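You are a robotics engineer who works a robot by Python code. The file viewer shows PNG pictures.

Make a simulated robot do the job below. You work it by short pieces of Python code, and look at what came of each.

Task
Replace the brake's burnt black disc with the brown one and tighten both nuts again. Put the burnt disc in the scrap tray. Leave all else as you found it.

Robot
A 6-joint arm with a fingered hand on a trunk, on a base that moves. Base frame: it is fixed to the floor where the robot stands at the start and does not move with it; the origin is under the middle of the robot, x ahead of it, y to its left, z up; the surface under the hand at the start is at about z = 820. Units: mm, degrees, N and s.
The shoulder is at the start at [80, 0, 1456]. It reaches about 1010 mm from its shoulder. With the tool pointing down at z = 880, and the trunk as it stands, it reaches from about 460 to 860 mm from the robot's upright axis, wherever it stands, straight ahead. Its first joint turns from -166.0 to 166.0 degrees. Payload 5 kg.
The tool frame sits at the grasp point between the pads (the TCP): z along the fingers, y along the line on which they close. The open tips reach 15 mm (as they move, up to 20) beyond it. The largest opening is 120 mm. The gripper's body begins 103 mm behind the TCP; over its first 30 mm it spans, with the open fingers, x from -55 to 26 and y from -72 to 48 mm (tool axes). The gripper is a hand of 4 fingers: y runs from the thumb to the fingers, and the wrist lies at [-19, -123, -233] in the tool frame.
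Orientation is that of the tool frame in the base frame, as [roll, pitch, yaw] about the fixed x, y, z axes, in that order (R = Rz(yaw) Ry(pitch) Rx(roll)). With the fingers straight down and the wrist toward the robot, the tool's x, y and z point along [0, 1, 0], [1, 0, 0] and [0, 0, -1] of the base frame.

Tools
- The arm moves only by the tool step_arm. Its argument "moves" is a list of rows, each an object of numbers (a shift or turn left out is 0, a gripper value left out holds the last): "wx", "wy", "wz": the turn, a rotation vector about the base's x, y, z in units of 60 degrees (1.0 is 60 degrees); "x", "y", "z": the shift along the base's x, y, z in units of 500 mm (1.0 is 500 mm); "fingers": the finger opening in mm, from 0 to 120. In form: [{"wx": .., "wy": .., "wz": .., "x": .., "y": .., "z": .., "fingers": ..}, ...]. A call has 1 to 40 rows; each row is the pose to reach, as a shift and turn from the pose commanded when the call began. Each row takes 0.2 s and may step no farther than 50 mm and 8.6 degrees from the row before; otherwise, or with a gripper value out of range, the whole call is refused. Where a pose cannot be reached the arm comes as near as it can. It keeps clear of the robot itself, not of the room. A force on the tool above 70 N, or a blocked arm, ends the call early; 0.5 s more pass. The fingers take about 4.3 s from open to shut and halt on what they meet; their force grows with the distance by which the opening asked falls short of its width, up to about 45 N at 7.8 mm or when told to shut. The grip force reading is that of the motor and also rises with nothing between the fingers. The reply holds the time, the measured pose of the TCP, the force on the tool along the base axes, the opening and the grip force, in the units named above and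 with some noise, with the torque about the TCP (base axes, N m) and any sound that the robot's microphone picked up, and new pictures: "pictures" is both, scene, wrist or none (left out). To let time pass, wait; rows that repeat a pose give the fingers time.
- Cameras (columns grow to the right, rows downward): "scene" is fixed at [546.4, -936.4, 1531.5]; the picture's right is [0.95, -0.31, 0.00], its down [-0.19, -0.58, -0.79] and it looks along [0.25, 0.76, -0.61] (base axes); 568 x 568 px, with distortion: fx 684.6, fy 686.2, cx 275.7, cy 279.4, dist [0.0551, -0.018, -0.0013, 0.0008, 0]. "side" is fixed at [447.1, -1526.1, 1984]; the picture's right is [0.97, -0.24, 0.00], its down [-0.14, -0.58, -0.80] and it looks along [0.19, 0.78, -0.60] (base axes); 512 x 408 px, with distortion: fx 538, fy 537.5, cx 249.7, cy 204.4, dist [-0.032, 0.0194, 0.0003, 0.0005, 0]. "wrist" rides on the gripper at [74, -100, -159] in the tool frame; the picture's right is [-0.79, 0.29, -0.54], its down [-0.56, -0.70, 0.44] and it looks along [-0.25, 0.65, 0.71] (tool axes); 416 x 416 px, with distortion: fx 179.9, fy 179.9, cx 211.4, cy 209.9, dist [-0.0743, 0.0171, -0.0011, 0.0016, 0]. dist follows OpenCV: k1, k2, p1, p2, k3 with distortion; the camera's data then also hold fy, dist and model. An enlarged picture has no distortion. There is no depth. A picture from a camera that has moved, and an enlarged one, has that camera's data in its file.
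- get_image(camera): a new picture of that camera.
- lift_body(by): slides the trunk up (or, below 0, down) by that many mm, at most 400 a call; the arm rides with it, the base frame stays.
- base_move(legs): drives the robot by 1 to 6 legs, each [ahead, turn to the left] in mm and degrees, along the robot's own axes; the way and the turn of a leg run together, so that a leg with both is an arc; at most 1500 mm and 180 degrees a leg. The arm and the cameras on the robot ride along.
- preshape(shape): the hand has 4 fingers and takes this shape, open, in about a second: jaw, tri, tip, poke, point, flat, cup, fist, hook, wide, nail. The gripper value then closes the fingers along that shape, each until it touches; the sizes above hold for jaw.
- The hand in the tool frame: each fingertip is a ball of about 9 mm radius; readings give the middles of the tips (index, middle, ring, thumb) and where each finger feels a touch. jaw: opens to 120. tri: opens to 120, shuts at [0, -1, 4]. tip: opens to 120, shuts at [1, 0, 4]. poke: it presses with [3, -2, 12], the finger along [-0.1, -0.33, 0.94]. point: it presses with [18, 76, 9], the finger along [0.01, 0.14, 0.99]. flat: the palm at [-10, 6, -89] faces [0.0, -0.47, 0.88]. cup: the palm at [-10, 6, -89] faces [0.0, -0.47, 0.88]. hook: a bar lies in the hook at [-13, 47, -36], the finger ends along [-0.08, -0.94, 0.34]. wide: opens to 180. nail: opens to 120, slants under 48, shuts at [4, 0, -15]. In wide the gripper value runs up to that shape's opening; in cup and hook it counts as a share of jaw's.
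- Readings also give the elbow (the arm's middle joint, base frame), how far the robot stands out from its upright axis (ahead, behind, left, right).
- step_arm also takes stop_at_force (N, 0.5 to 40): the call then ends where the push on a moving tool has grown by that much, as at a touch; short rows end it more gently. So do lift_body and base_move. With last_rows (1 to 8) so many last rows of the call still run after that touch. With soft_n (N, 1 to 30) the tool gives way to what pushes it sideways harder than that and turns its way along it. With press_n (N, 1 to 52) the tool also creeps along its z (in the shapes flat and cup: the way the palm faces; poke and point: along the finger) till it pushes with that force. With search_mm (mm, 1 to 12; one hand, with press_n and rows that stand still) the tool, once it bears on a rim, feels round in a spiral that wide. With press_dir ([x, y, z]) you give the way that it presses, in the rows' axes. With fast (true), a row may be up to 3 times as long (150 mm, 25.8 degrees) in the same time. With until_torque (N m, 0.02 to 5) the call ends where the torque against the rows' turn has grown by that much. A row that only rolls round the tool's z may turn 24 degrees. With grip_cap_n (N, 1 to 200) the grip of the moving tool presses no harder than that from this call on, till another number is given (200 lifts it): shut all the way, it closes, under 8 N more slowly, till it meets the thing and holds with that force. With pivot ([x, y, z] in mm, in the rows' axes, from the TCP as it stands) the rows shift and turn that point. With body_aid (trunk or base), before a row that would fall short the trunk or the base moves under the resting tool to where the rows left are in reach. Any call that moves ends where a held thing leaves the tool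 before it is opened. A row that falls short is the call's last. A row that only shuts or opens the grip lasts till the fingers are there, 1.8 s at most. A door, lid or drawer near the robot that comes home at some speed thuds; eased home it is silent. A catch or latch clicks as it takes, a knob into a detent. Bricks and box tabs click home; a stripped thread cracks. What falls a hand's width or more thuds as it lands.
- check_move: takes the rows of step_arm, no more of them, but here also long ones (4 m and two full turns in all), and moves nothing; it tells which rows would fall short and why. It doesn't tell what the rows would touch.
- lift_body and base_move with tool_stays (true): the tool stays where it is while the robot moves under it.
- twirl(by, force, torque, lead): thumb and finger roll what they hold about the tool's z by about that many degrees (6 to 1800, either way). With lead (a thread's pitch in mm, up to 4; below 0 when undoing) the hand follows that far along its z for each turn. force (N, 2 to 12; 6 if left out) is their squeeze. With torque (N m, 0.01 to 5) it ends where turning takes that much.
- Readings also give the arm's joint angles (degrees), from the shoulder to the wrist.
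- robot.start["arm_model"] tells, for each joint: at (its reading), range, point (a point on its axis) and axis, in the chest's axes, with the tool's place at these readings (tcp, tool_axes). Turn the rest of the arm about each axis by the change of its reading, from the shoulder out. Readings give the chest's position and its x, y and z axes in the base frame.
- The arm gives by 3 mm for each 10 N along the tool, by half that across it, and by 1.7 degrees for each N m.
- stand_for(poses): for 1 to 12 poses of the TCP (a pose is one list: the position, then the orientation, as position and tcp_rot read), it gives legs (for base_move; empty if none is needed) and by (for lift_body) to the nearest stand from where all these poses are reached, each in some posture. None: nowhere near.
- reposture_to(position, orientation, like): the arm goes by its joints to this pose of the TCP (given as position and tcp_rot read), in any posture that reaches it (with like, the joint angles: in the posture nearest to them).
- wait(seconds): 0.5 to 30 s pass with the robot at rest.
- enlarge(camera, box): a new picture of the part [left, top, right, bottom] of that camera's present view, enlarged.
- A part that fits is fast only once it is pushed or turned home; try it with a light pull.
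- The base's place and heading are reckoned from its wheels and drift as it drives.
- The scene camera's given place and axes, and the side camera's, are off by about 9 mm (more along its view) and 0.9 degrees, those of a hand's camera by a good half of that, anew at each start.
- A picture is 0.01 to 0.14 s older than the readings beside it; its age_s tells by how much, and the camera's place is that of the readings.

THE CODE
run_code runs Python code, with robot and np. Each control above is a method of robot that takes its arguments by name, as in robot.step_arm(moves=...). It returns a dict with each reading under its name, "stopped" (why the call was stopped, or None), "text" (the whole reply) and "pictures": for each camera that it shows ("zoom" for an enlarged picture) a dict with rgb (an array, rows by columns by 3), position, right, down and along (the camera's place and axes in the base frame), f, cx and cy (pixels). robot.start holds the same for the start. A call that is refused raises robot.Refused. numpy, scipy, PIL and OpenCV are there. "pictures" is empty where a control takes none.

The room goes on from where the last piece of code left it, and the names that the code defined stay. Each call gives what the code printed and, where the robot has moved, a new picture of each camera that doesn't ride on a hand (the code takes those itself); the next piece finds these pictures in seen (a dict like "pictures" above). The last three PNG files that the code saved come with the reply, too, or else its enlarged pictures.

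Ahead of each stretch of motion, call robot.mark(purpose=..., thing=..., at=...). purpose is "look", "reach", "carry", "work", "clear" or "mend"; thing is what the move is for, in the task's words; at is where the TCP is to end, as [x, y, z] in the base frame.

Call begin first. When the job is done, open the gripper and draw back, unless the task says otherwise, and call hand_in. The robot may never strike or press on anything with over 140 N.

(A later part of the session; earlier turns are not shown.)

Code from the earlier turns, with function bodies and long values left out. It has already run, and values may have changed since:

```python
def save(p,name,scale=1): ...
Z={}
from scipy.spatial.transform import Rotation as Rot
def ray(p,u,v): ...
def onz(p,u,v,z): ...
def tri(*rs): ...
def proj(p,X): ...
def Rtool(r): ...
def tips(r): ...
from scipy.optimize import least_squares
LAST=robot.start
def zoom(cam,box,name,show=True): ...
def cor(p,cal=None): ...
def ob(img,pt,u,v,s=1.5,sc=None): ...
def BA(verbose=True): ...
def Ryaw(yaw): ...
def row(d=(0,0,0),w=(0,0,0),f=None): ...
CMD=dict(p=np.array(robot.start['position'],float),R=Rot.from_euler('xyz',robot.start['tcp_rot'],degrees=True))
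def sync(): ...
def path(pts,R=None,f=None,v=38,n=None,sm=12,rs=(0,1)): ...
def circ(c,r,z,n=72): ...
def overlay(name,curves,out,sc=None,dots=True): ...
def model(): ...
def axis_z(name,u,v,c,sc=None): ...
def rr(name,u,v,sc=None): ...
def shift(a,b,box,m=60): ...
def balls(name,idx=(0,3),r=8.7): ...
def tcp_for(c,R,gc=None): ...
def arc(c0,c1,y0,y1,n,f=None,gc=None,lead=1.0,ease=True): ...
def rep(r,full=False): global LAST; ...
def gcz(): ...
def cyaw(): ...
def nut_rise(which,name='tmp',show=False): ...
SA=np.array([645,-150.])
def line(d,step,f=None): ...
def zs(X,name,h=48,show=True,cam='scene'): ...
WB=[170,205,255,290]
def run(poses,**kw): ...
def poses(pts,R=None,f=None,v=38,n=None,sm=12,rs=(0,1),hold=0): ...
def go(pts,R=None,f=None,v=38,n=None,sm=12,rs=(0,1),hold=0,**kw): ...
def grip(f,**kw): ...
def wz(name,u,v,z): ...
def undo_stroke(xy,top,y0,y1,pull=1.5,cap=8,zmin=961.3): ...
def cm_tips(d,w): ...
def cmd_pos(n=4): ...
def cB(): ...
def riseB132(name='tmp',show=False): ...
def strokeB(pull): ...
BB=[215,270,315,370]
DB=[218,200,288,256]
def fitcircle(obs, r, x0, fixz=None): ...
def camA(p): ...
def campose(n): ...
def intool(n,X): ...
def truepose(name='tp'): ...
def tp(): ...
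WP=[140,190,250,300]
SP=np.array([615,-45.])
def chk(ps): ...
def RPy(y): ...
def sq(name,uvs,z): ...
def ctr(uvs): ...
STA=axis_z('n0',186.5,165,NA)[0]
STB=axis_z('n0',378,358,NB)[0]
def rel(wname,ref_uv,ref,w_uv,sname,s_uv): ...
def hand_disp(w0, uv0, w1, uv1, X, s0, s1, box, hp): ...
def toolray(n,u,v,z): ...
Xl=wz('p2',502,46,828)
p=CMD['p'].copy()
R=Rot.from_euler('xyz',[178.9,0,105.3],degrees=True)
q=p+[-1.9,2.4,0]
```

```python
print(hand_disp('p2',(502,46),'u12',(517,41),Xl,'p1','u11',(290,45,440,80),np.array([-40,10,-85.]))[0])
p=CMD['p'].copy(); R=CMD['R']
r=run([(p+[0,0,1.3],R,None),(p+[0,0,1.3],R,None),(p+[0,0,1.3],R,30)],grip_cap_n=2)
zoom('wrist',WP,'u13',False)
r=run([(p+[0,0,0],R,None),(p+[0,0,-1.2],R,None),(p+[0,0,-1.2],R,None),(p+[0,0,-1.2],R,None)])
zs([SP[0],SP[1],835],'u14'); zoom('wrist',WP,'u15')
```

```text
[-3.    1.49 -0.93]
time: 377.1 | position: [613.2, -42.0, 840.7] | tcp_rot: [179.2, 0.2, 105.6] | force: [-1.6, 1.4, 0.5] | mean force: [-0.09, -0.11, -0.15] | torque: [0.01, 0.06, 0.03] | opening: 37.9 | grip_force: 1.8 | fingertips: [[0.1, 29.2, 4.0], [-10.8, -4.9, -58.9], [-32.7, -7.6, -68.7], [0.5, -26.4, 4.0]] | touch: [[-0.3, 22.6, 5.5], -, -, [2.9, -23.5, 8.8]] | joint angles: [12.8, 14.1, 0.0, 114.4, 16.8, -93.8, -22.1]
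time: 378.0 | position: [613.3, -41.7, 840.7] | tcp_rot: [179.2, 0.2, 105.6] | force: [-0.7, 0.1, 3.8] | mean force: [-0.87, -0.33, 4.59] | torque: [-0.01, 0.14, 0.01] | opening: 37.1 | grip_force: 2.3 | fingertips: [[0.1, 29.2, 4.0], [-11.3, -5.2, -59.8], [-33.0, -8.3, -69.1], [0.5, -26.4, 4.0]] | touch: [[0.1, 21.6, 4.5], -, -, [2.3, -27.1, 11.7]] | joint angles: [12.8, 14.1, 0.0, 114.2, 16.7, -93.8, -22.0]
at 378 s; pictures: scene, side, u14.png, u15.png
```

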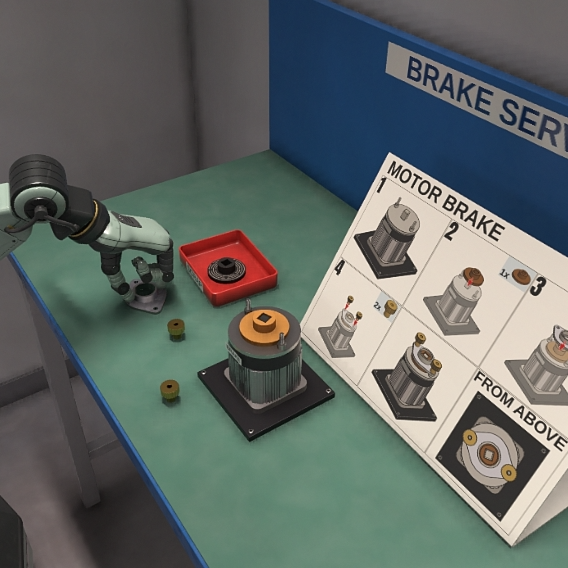

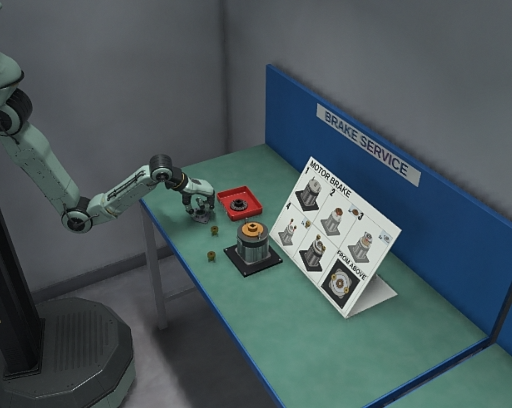

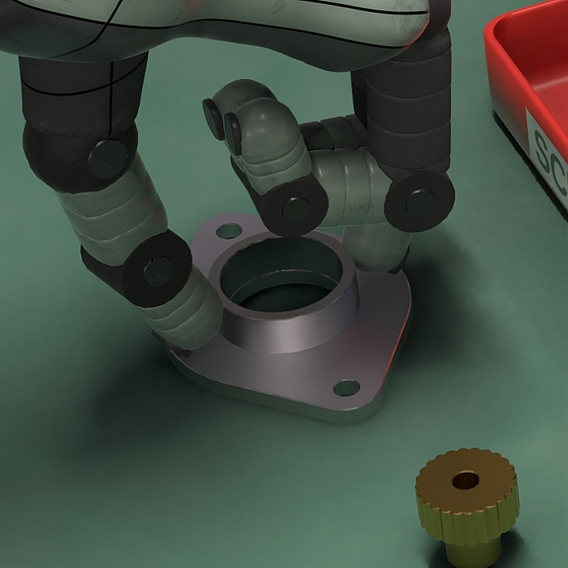

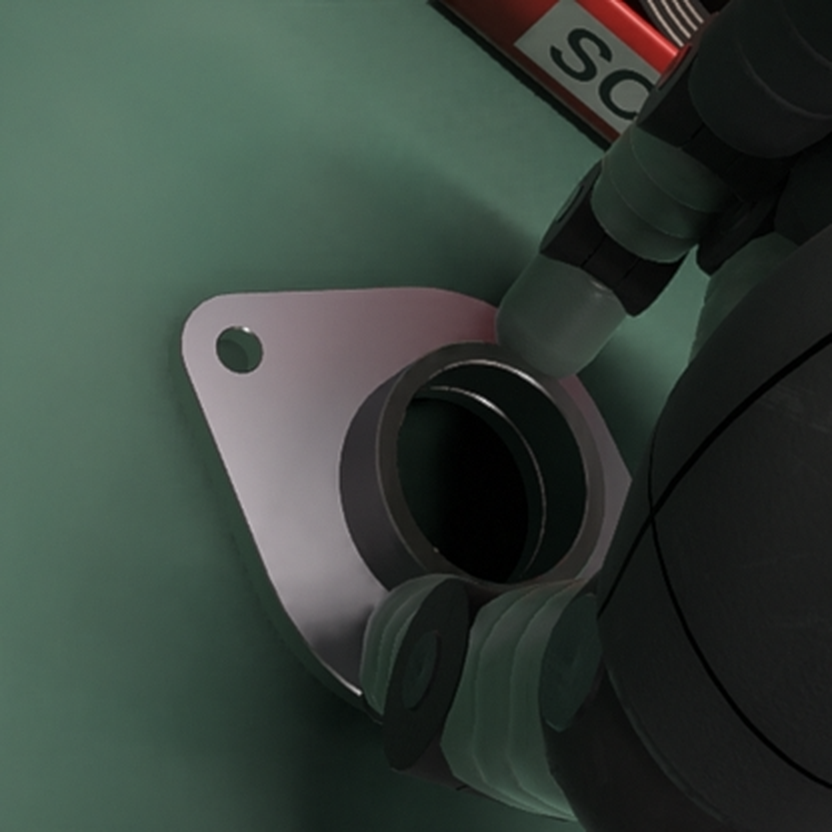

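```python
p=CMD['p'].copy(); R=Rot.from_euler('xyz',[179.5,0,105.3],degrees=True)
r=run([(p+[0,0,-.2],R,None),(p+[0,0,-.2],R,None)])
r=grip(26,grip_cap_n=10)
zoom('wrist',WP,'u16')
robot.mark(purpose='carry',thing='brake plate',at=[743,-290,956])
p=CMD['p'].copy()
r=run([(p+[0,0,d],R,None) for d in (1.5,4,8)])
zs([SP[0],SP[1],835],'u17'); zoom('wrist',WP,'u18'); print(shift('u16','u18',(95,155,145,200),15))
```

```text
time: 378.5 | position: [613.0, -42.7, 840.9] | tcp_rot: [179.8, 0.0, 105.6] | force: [-1.8, -0.1, 4.3] | torque: [-0.01, 0.13, 0.02] | opening: 37.2 | grip_force: 2.0 | fingertips: [[0.1, 29.2, 4.0], [-11.3, -5.2, -59.8], [-33.0, -8.3, -69.1], [0.5, -26.4, 4.0]] | touch: [[0.1, 21.2, 4.9], -, -, [2.5, -25.9, 11.1]] | joint angles: [12.8, 14.6, 0.0, 113.7, 16.7, -94.4, -21.8]
time: 379.4 | position: [613.2, -42.9, 840.5] | tcp_rot: [179.7, 0.0, 105.6] | force: [-1.4, -0.2, 3.2] | mean force: [-1.0, -0.36, 2.94] | torque: [0.02, 0.06, 0.01] | opening: 37.3 | grip_force: 9.9 | fingertips: [[1.0, 27.9, 4.5], [-10.8, -4.2, -67.7], [-33.7, -6.2, -76.0], [0.2, -25.6, 2.6]] | touch: [[0.8, 22.1, 5.1], -, -, [2.8, -21.1, 6.1]] | joint angles: [12.8, 14.5, 0.0, 113.8, 16.7, -94.2, -21.9]
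time: 380.4 | position: [613.3, -43.9, 844.8] | tcp_rot: [179.7, 0.0, 105.6] | force: [0.7, 0.1, -1.7] | torque: [-0.01, -0.01, -0.01] | opening: 36.7 | grip_force: 9.9 | fingertips: [[1.0, 27.9, 4.5], [-10.7, -2.8, -69.1], [-31.9, -5.2, -77.6], [0.2, -25.6, 2.6]] | touch: [[1.4, 21.3, 5.8], -, -, [0.9, -18.2, 4.0]] | joint angles: [12.8, 14.8, 0.0, 114.4, 16.8, -95.1, -21.6]
(array([ 0., -1.]), 0.980686604976654)
at 380 s; pictures: scene, side, u16.png, u17.png, u18.png
```

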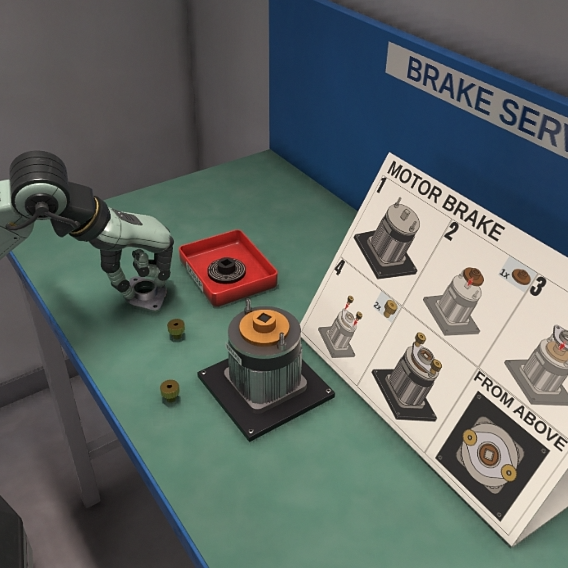

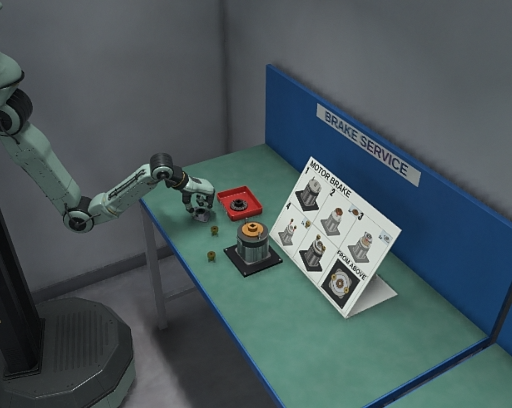

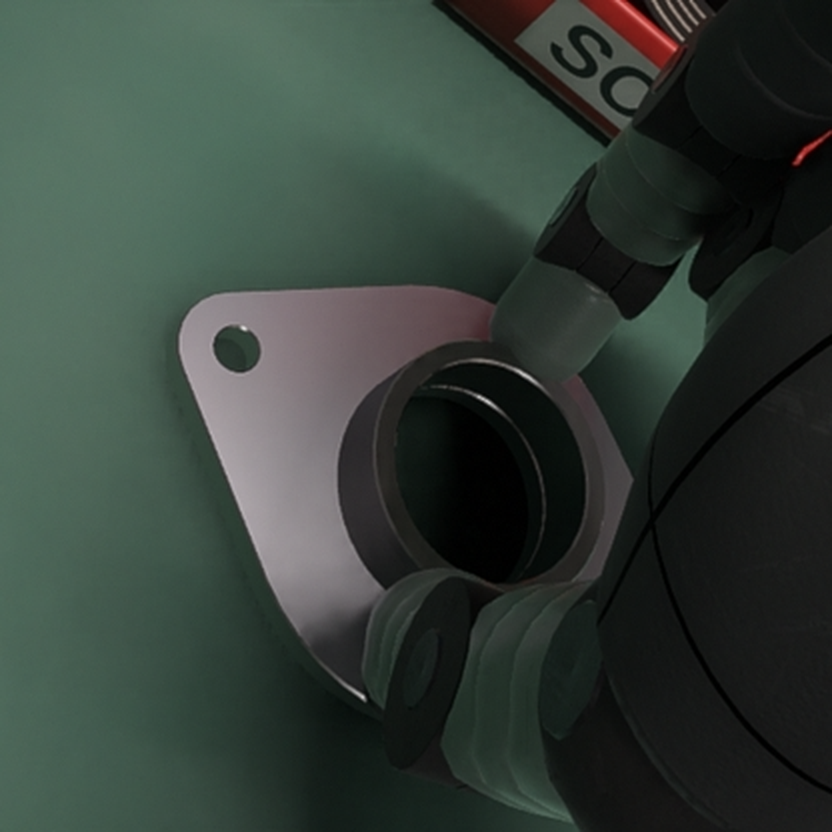

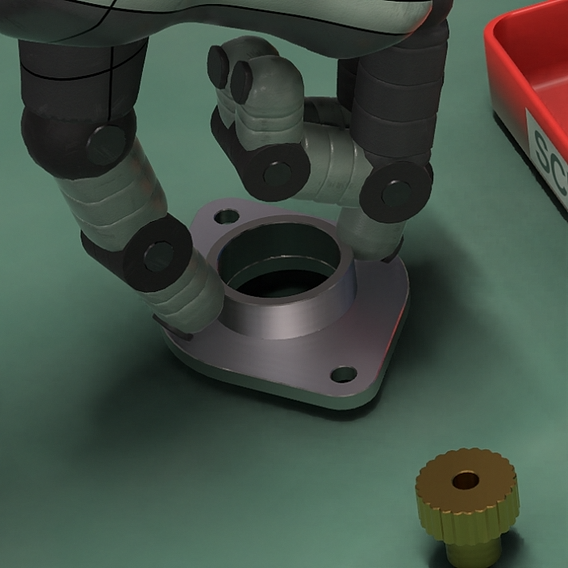

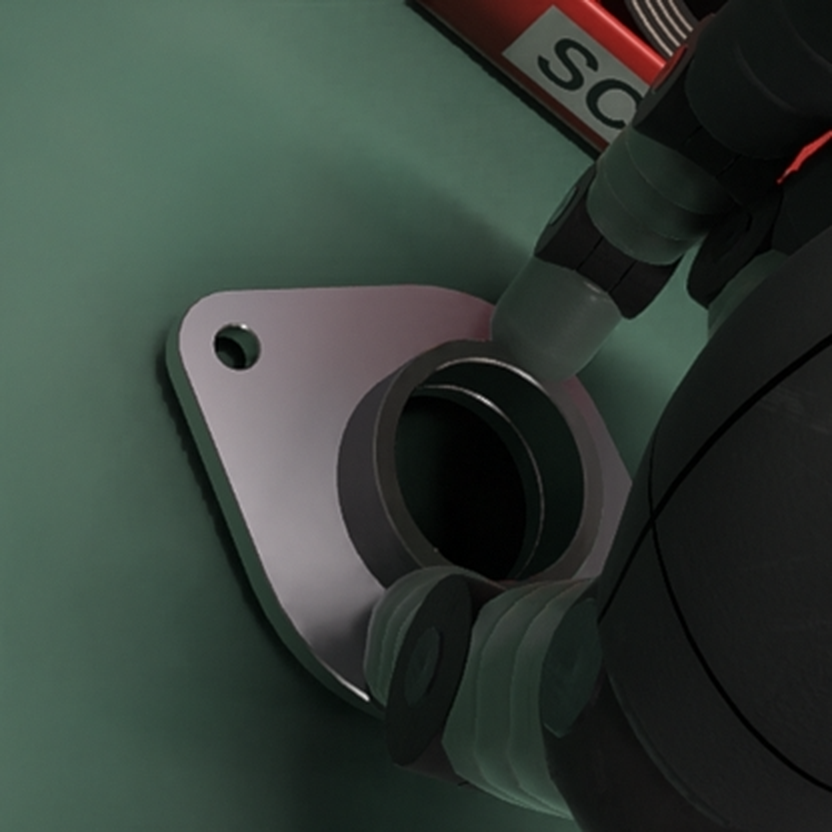

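```python
A,e=tri(rr('u18',238,346),rr('u17',227,216)); B=wz('u17',344,374,A[2]); c=(A+B)/2; ang=np.degrees(np.arctan2(*(A-B)[[1,0]])); print(A,B,c,ang,np.linalg.norm(A-B))
CS=(STA+STB)/2; angS=np.degrees(np.arctan2(*(STA-STB)[[1,0]])); print(CS,angS)
p=CMD['p'].copy(); H=p+np.array([CS[0],CS[1],961])-c; print(H)
R=Rot.from_euler('xyz',[179.5,0,105.3+angS-ang],degrees=True)
ps=poses([[p[0],p[1],895],[695,-185,990],[H[0],H[1],992],H],R=R,v=30,hold=1)
r=run(ps); tp()
zoom('scene',BB,'v1'); zoom('wrist',WP,'v2'); zoom('side',DB,'v3')
```

```text
[604.69  -3.02 828.9 ] [624.75 -80.71 828.9 ] [614.72 -41.87 828.9 ] 104.48213688678804 80.23678827517715
[ 742.95 -289.42  950.9 ] 105.94281021515127
[ 742.03 -289.85  978.5 ]
time: 385.6 | position: [740.5, -290.1, 978.9] | tcp_rot: [179.2, 0.1, 106.7] | force: [-0.9, -0.4, -0.7] | torque: [-0.01, -0.01, -0.01] | opening: 35.2 | grip_force: 9.5 | fingertips: [[1.0, 27.9, 4.5], [-10.7, -2.8, -69.1], [-31.9, -5.2, -77.6], [0.9, -25.0, 4.6]] | touch: [[0.4, 22.4, 4.4], -, -, [2.2, -18.1, 3.5]] | joint angles: [32.3, 51.3, 0.0, 72.7, 27.6, -96.1, -39.0]
true [ 742.85 -291.11  979.14] [179.16   0.12 106.67] cmd [ 742.03 -289.85  978.5 ] [179.5   -0.   106.76]
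at 386 s; pictures: scene, side, v1.png, v2.png, v3.png
```

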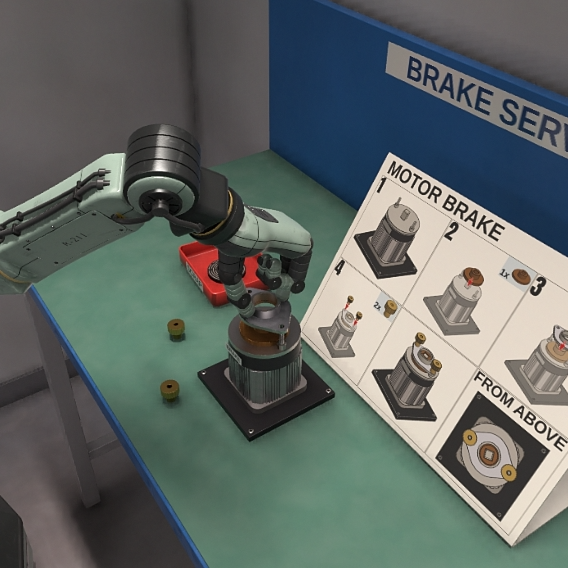

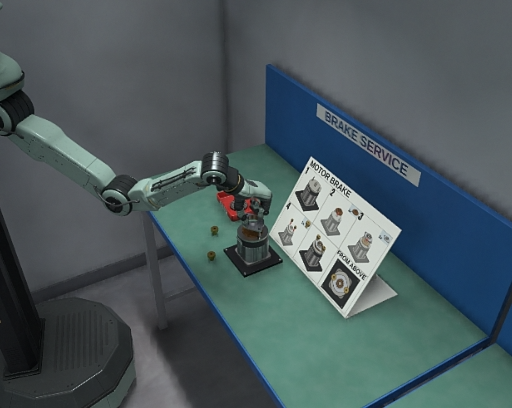

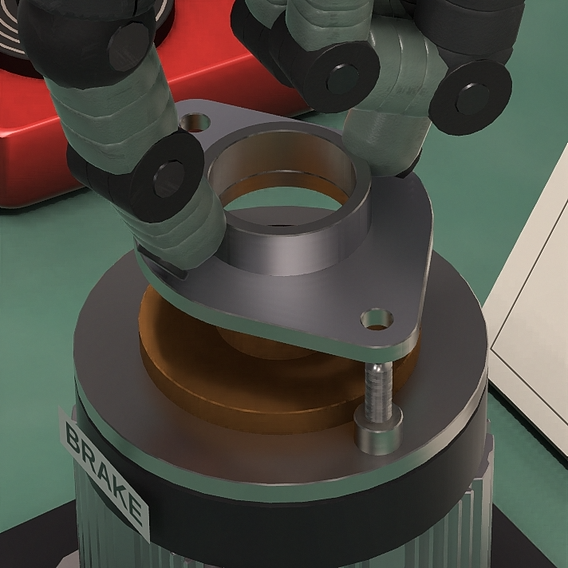

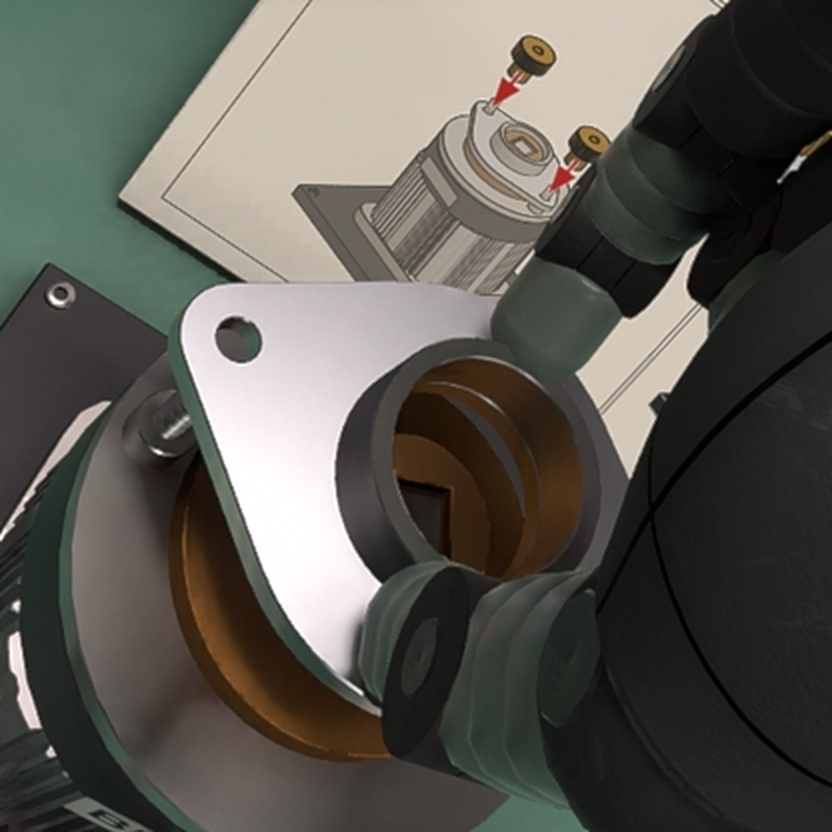

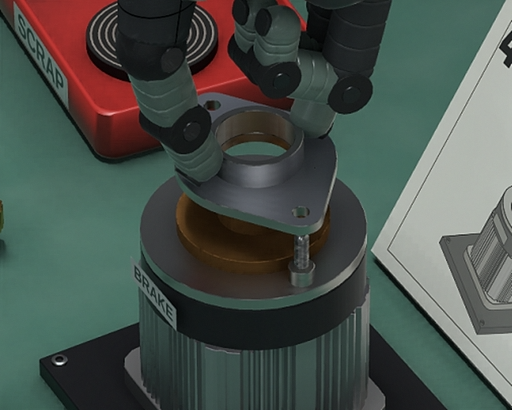

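```python
HC=wz('u3',323,267,947.1); print(HC, rel('t5',(286,319),STA,(544,433),'t4',(323,267)))
def holes(w,ref_uv,ref,wa,s,sa,sb):
    A,e=rel(w,ref_uv,ref,wa,s,sa); o,d=rr(s,*sb)
    t=least_squares(lambda t:np.linalg.norm(o+d*t[0]-A)-80.1,[np.linalg.norm(wz(s,*sb,A[2])-o)]).x[0]; B=o+d*t
    print('A off',A-STA,'B off',B-STB,'angle off',np.degrees(np.arctan2(*(A-B)[[1,0]]))-angS,e); return A,B
A,B=holes('v2',(451,486),HC,(239,339),'v1',(195,123),(376,319))
holes('n7',(446,484),wz('p3',325,268,947.1),(233,360),'n6',(192,130),(382,322))
```

```text
[ 752.77 -291.02  947.1 ] (array([ 753.01, -290.73,  946.99]), 0.2)
A off [ 2.5   1.82 10.41] B off [-0.27  1.09 10.72] angle off -2.0519094030716047 0.3
A off [ 0.93 -0.72 10.54] B off [ 0.48 -0.84 11.28] angle off -0.3389239421228467 0.44
at 386 s; pictures: none, as the robot has not moved
```

```python
R=Rot.from_rotvec([0,0,2.0],degrees=True)*CMD['R']
r=go([CMD['p']+[-1.1,-1.4,-3]],R=R,n=2,hold=1)
zoom('scene',BB,'v4'); zoom('wrist',WP,'v5')
def track(a,b,uv,h=14,m=30):
    sc=2 if Z[a]['cam']=='wrist' else 1
    u,v=int(round(uv[0]/sc)),int(round(uv[1]/sc)); d,mx=shift(a,b,(u-h,v-h,u+h,v+h),m)
    if mx<.85: print('weak match',a,b,uv,mx)
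    return np.array(uv)+d*sc
a=(track('v2','v5',(451,486),8),track('v2','v5',(239,339)),track('v1','v4',(195,123),18),track('v1','v4',(376,319),20));print(a)
A,B=holes('v5',a[0],HC,a[1],'v4',a[2],a[3])
```

```text
time: 386.4 | position: [741.0, -290.1, 977.1] | tcp_rot: [179.8, -0.2, 108.6] | force: [-0.3, 0.2, -1.5] | torque: [-0.03, 0.01, -0.01] | opening: 35.2 | grip_force: 9.6 | fingertips: [[1.0, 27.9, 4.5], [-10.7, -2.8, -69.1], [-31.9, -5.2, -77.6], [0.9, -25.0, 4.6]] | touch: [[-0.1, 22.0, 5.4], -, -, [2.6, -17.4, 3.9]] | joint angles: [32.6, 51.8, 0.0, 71.1, 28.5, -96.5, -41.0]
weak match v1 v4 (195, 123) 0.7434855699539185
(array([464.5, 470. ]), array([239., 339.]), array([189.5, 137. ]), array([375., 333.]))
A off [0.24 0.64 7.1 ] B off [-0.71  0.38  7.31] angle off -0.7025555235805712 0.96
at 386 s; pictures: scene, side, v4.png, v5.png
```

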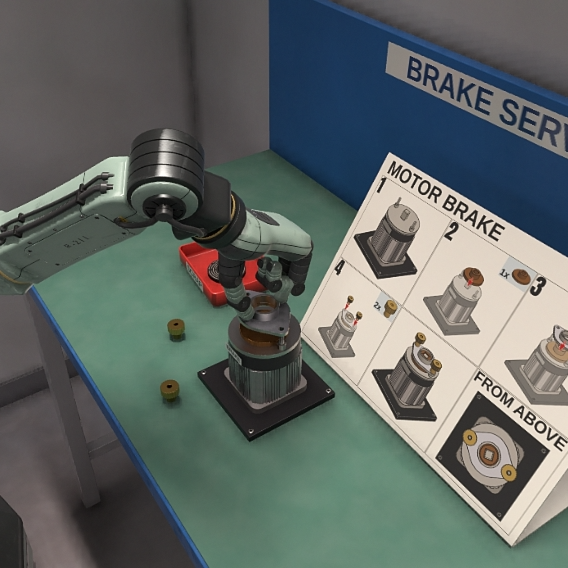

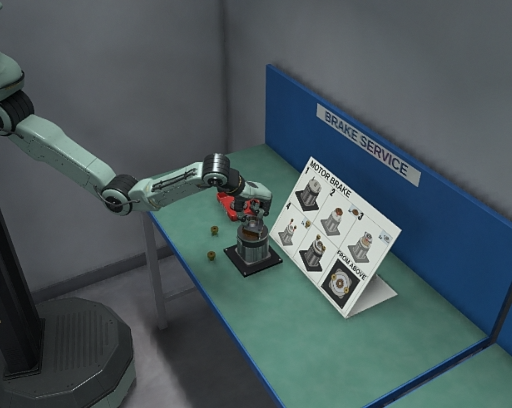

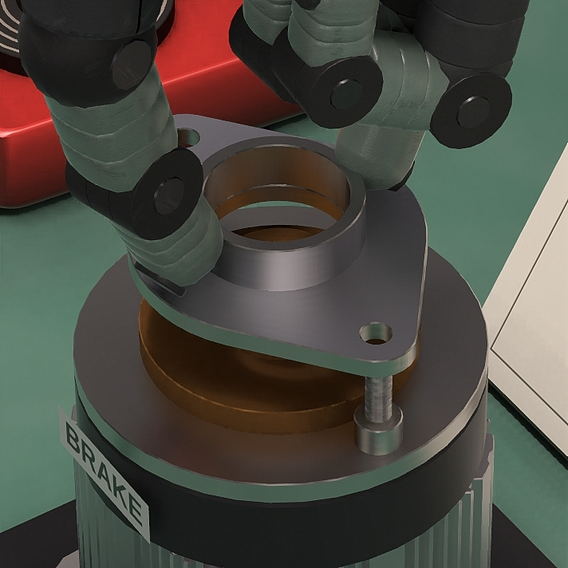

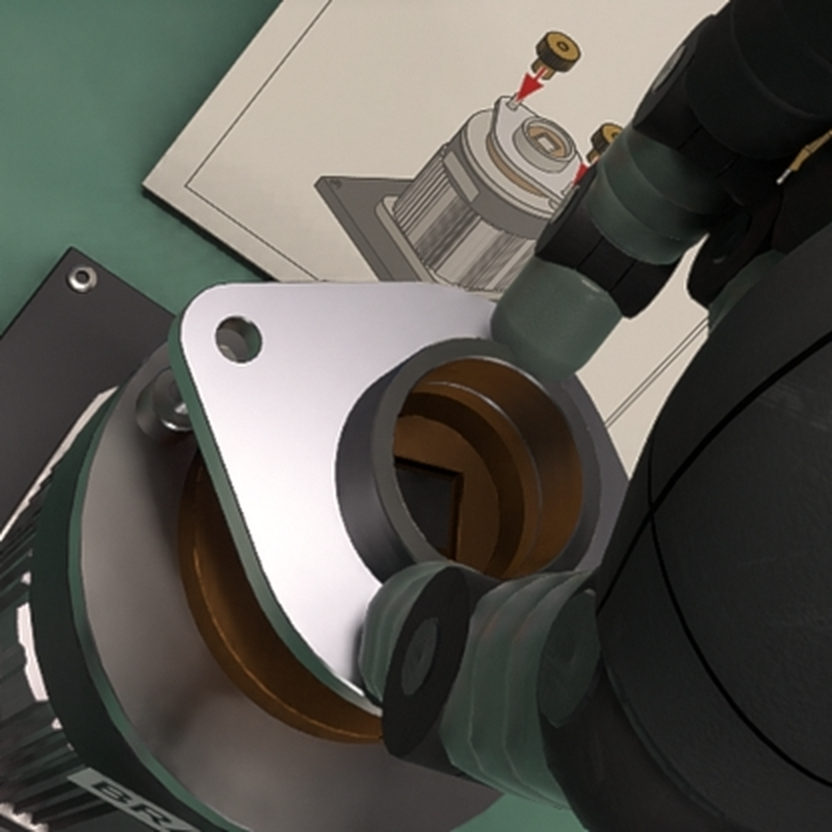

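```python
p=CMD['p'].copy(); R=CMD['R']
ps=[(p+[.5,-.4,-d],R,None) for d in (1,2.3,3.6,5,6.5,8.5,11,14,16.5,18.5,19.7)]
r=run(ps,stop_at_force=5); tp()
zoom('scene',BB,'v6'); zoom('wrist',WP,'v7')
```

```text
time: 389.0 | position: [740.8, -292.4, 957.3] | tcp_rot: [179.8, -0.2, 108.6] | force: [0.0, 1.1, -1.1] | torque: [0.01, 0.01, 0.03] | opening: 35.3 | grip_force: 10.3 | fingertips: [[1.0, 27.9, 4.5], [-10.7, -2.8, -69.1], [-31.9, -5.2, -77.6], [0.9, -25.0, 4.6]] | touch: [[0.4, 22.5, 5.3], -, -, [2.3, -18.4, 3.6]] | joint angles: [32.7, 50.7, 0.0, 69.9, 28.4, -94.5, -42.1]
true [ 740.81 -294.39  956.51] [179.72  -0.14 108.51] cmd [ 741.43 -291.65  955.8 ] [179.5    0.   108.76]
at 389 s; pictures: scene, side, v6.png, v7.png
```

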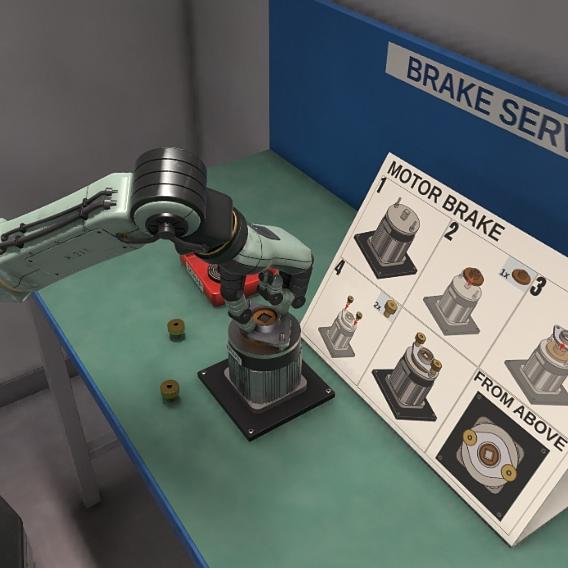

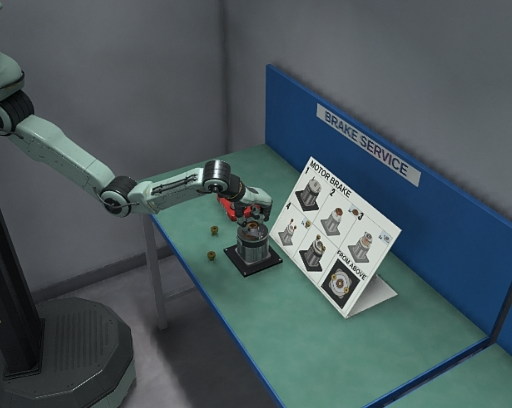

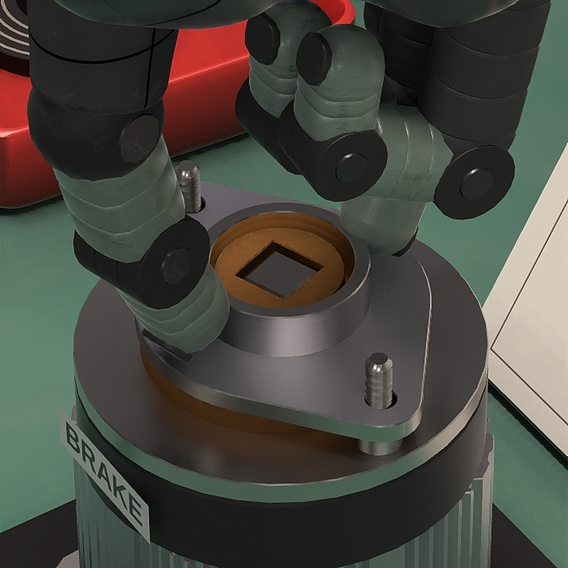

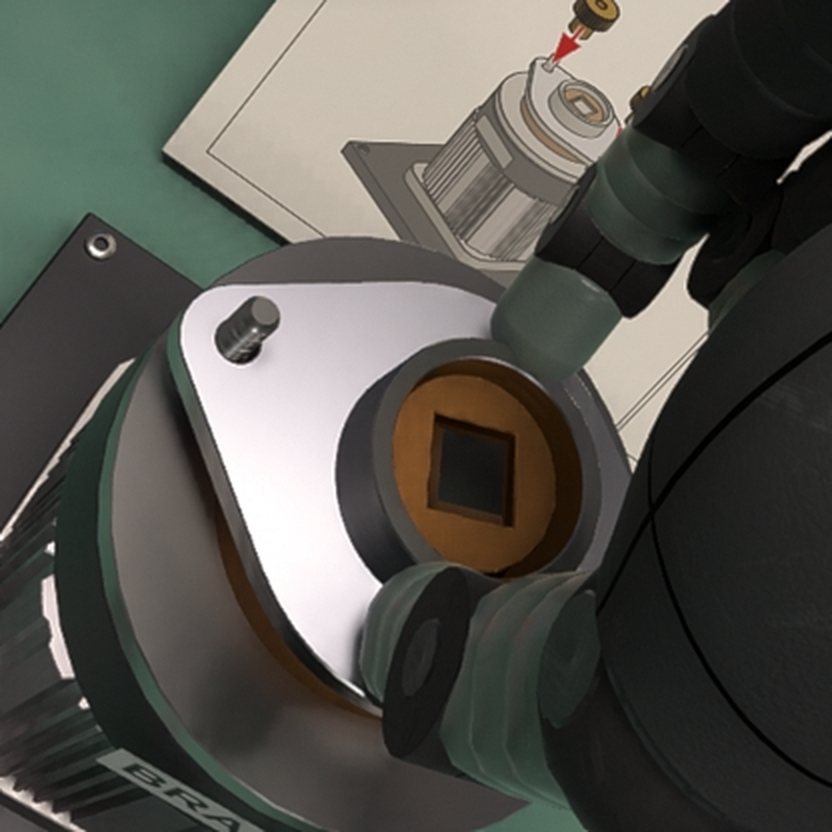

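```python
q=CMD['p']+[0,0,-1.3]; R=CMD['R']
r=run([(q,R,None),(q,R,None)])
robot.mark(purpose='clear',thing='brake plate',at=[741.5,-292,955])
r=grip(47)
XN=wz('u1',466,481,844.3); print(XN)
R=Ryaw(100); tg=tcp_for([645.2,-149.6,839],R)
robot.mark(purpose='reach',thing='first nut',at=list(map(float,tg)))
r=go([[q[0],q[1],988],[688,-200,985],[tg[0],tg[1],925],tg+[0,0,17]],R=R,f=38,rs=(.2,.9))
tp(); zs([SA[0],SA[1],840],'w1'); zoom('wrist',WB,'w2'); zoom('scene',BB,'w3')
```

```text
time: 389.7 | position: [741.0, -292.5, 956.0] | tcp_rot: [179.8, -0.2, 108.6] | force: [-0.3, 0.8, -0.1] | torque: [-0.02, 0.04, -0.02] | opening: 35.6 | grip_force: 9.9 | fingertips: [[1.0, 27.9, 4.5], [-10.7, -2.8, -69.1], [-31.9, -5.2, -77.6], [0.8, -24.8, 3.5]] | touch: [[0.7, 21.5, 4.9], -, -, [2.0, -18.4, 4.0]] | joint angles: [32.7, 50.7, 0.0, 69.8, 28.4, -94.4, -42.2]
time: 391.2 | position: [740.5, -292.3, 954.5] | tcp_rot: [179.8, -0.2, 108.6] | force: [0.3, 0.6, 0.6] | mean force: [-0.17, 0.0, 0.91] | torque: [0.0, -0.03, -0.03] | opening: 49.4 | grip_force: 0.0 | fingertips: [[0.1, 34.2, 4.0], [-10.8, -2.0, -63.0], [-33.0, -10.0, -71.8], [1.2, -32.8, 2.4]] | touch: [[-0.3, 35.8, 15.3], -, -, -] | joint angles: [32.7, 50.6, 0.0, 69.7, 28.4, -94.3, -42.3]
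[ 645.33 -150.58  844.3 ]
time: 394.1 | position: [646.3, -148.5, 860.3] | tcp_rot: [-179.9, 0.1, 100.1] | force: [0.1, -0.4, 0.0] | torque: [-0.01, -0.02, -0.01] | opening: 37.3 | grip_force: 0.0 | fingertips: [[1.1, 28.2, 5.1], [-10.9, -4.5, -56.1], [-32.9, -7.6, -65.3], [0.1, -28.7, 3.6]] | joint angles: [22.9, 22.8, 0.0, 104.8, 19.1, -95.0, -25.7]
true [ 645.66 -149.76  859.77] [-179.94    0.21  100.06] cmd [ 645.78 -150.01  859.8 ] [180.   0. 100.]
at 394 s; pictures: scene, side, w1.png, w2.png, w3.png
```

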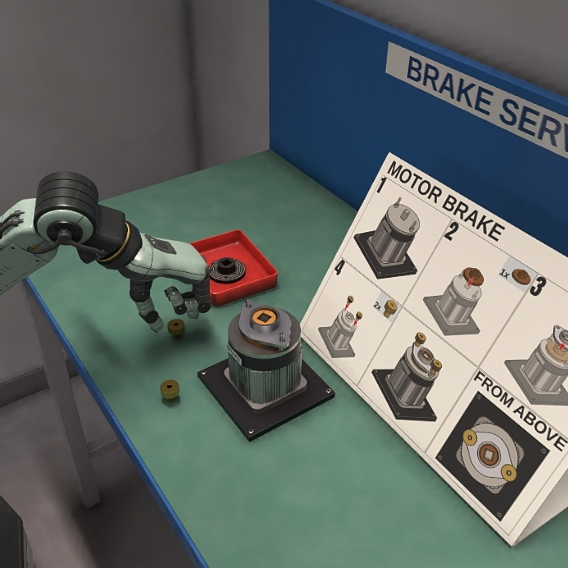

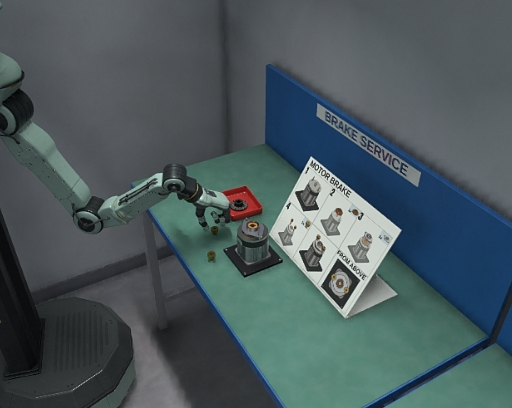

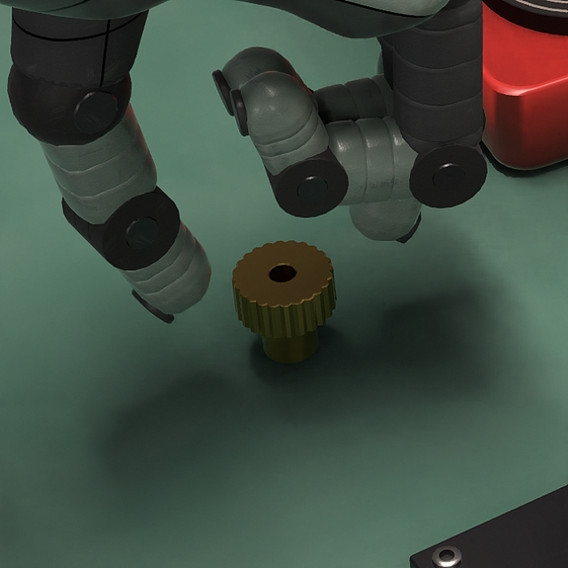

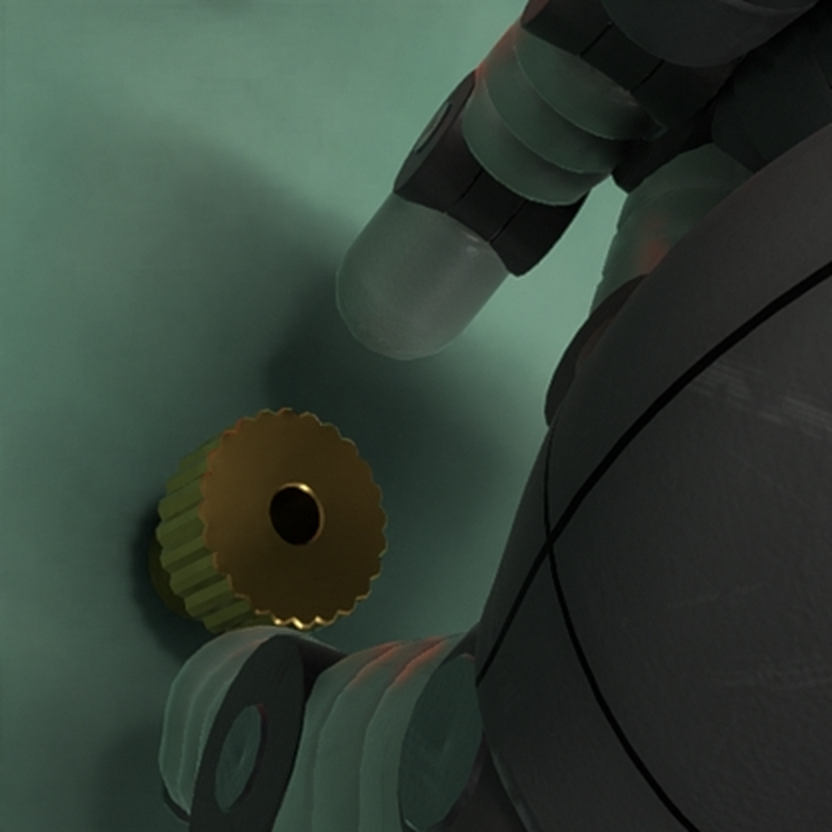

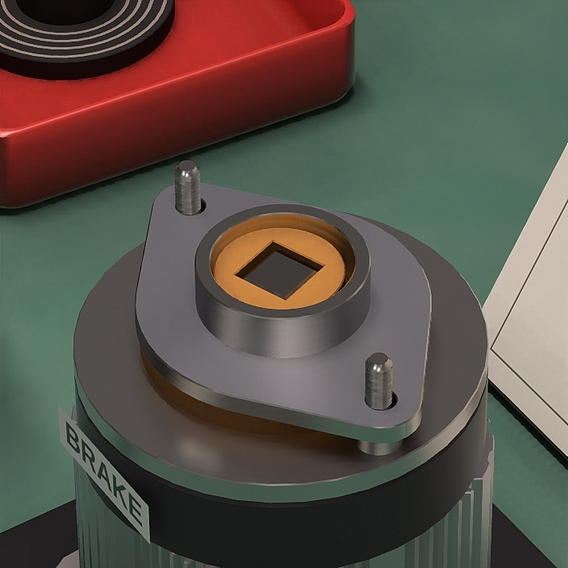

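```python
X,e=tri(rr('w2',297,514),rr('w1',283,273)); t=intool('w2',X); print(X,e,t)
X0,e=tri(rr('i6',364,461),rr('i5',283,273)); NUT_T=intool('i6',X0); print(NUT_T)
d=CMD['R'].apply(t-NUT_T); print(d)
assert np.abs(d[:2]).max()<3.5 and -19<d[2]<-14
r=go([CMD['p']+d+[0,0,-.3]],n=4)
r=grip(18,grip_cap_n=8)
zoom('wrist',WB,'w4'); zs([SA[0],SA[1],840],'w5')
```

```text
[ 645.28 -149.41  843.4 ] [0.28890431642569814, 0.28890431642557896] [ 0.47 -0.29 16.37]
[1.74 0.73 0.51]
[ -0.78  -1.43 -15.87]
time: 395.3 | position: [643.7, -149.8, 844.5] | tcp_rot: [-180.0, 0.1, 100.1] | force: [0.6, -0.8, -0.6] | torque: [-0.01, 0.02, 0.0] | opening: 37.3 | grip_force: 0.1 | fingertips: [[1.1, 28.2, 5.1], [-10.9, -4.5, -56.1], [-32.9, -7.6, -65.3], [0.1, -28.7, 3.6]] | joint angles: [23.3, 21.6, 0.0, 103.6, 19.2, -92.8, -26.8]
time: 396.6 | position: [643.7, -149.6, 844.4] | tcp_rot: [-180.0, 0.2, 100.1] | force: [-0.7, 0.4, -0.4] | mean force: [-0.25, 0.05, 0.01] | torque: [0.01, 0.02, -0.02] | opening: 21.1 | grip_force: 8.2 | fingertips: [[0.5, 18.0, 4.4], [-11.0, -3.9, -62.1], [-32.2, -8.9, -71.3], [-0.4, -21.7, 2.4]] | touch: [[2.1, 11.8, 5.5], -, -, [-0.3, -13.9, 2.8]] | joint angles: [23.2, 21.6, 0.0, 103.6, 19.2, -92.8, -26.8]
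at 397 s; pictures: scene, side, w4.png, w5.png
```

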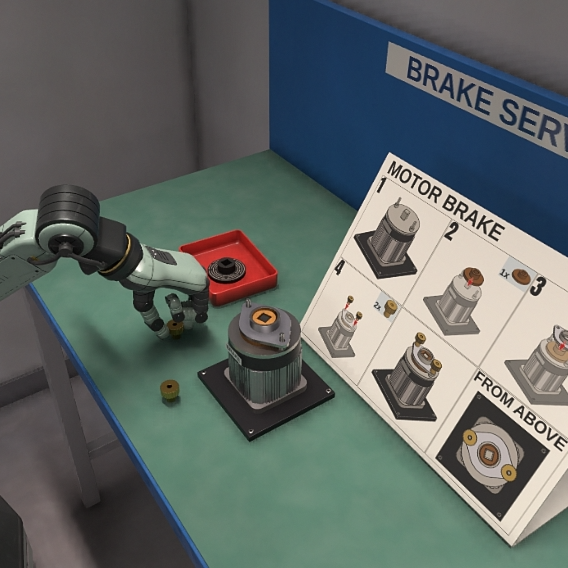

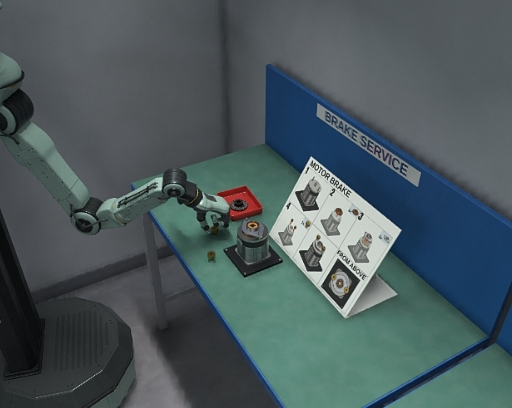

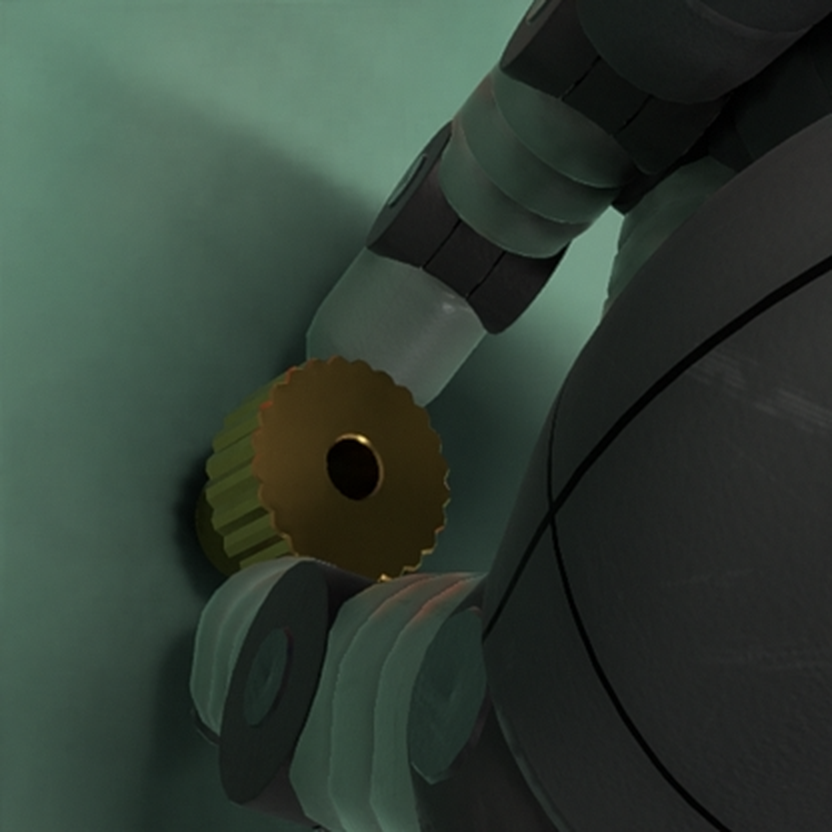

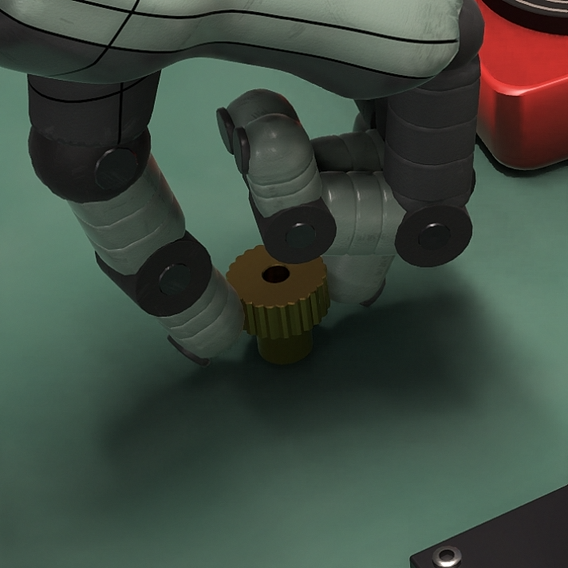

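```python
robot.mark(purpose='carry',thing='first nut',at=[732,-251,969])
p=CMD['p'].copy(); R=Ryaw(126); H=np.array([STA[0],STA[1],979])-R.apply([1.4,-.9,.8])
ps=poses([[p[0],p[1],925],[682,-198,997],[H[0],H[1],997],H],R=R,v=34,rs=(.1,.85),hold=1)
if chk(ps):
    r=run(ps); tp()
    AB=[200,245,296,341]
    zoom('scene',AB,'x1'); zoom('wrist',[160,205,245,290],'x2'); zoom('side',[212,190,282,246],'x3')
    print(robot.check_move(moves=[row((0,0,-12),(0,0,y-126)) for y in range(130,180,5)])['text'][:100])
```

```text
every row is in reach
time: 399.6 | position: [733.1, -250.2, 980.5] | tcp_rot: [-179.9, 0.1, 125.6] | force: [-0.2, -0.1, -0.5] | torque: [0.03, -0.02, 0.02] | opening: 20.0 | grip_force: 8.1 | fingertips: [[0.5, 18.0, 4.4], [-12.1, -2.9, -68.4], [-34.1, -5.6, -77.4], [-0.4, -21.7, 2.4]] | touch: [[1.9, 11.7, 5.2], -, -, [-0.5, -13.4, 2.7]] | joint angles: [31.1, 53.4, 0.0, 68.8, 34.5, -102.8, -53.0]
true [ 733.82 -252.6   979.91] [-179.95    0.15  125.69] cmd [ 733.49 -251.51  979.8 ] [180.   0. 126.]
would fall short: row 10 (row 10: the arm is stretched; short by 2.0 mm and 6.0 degrees; no clear po
at 400 s; pictures: scene, side, x1.png, x2.png, x3.png
```

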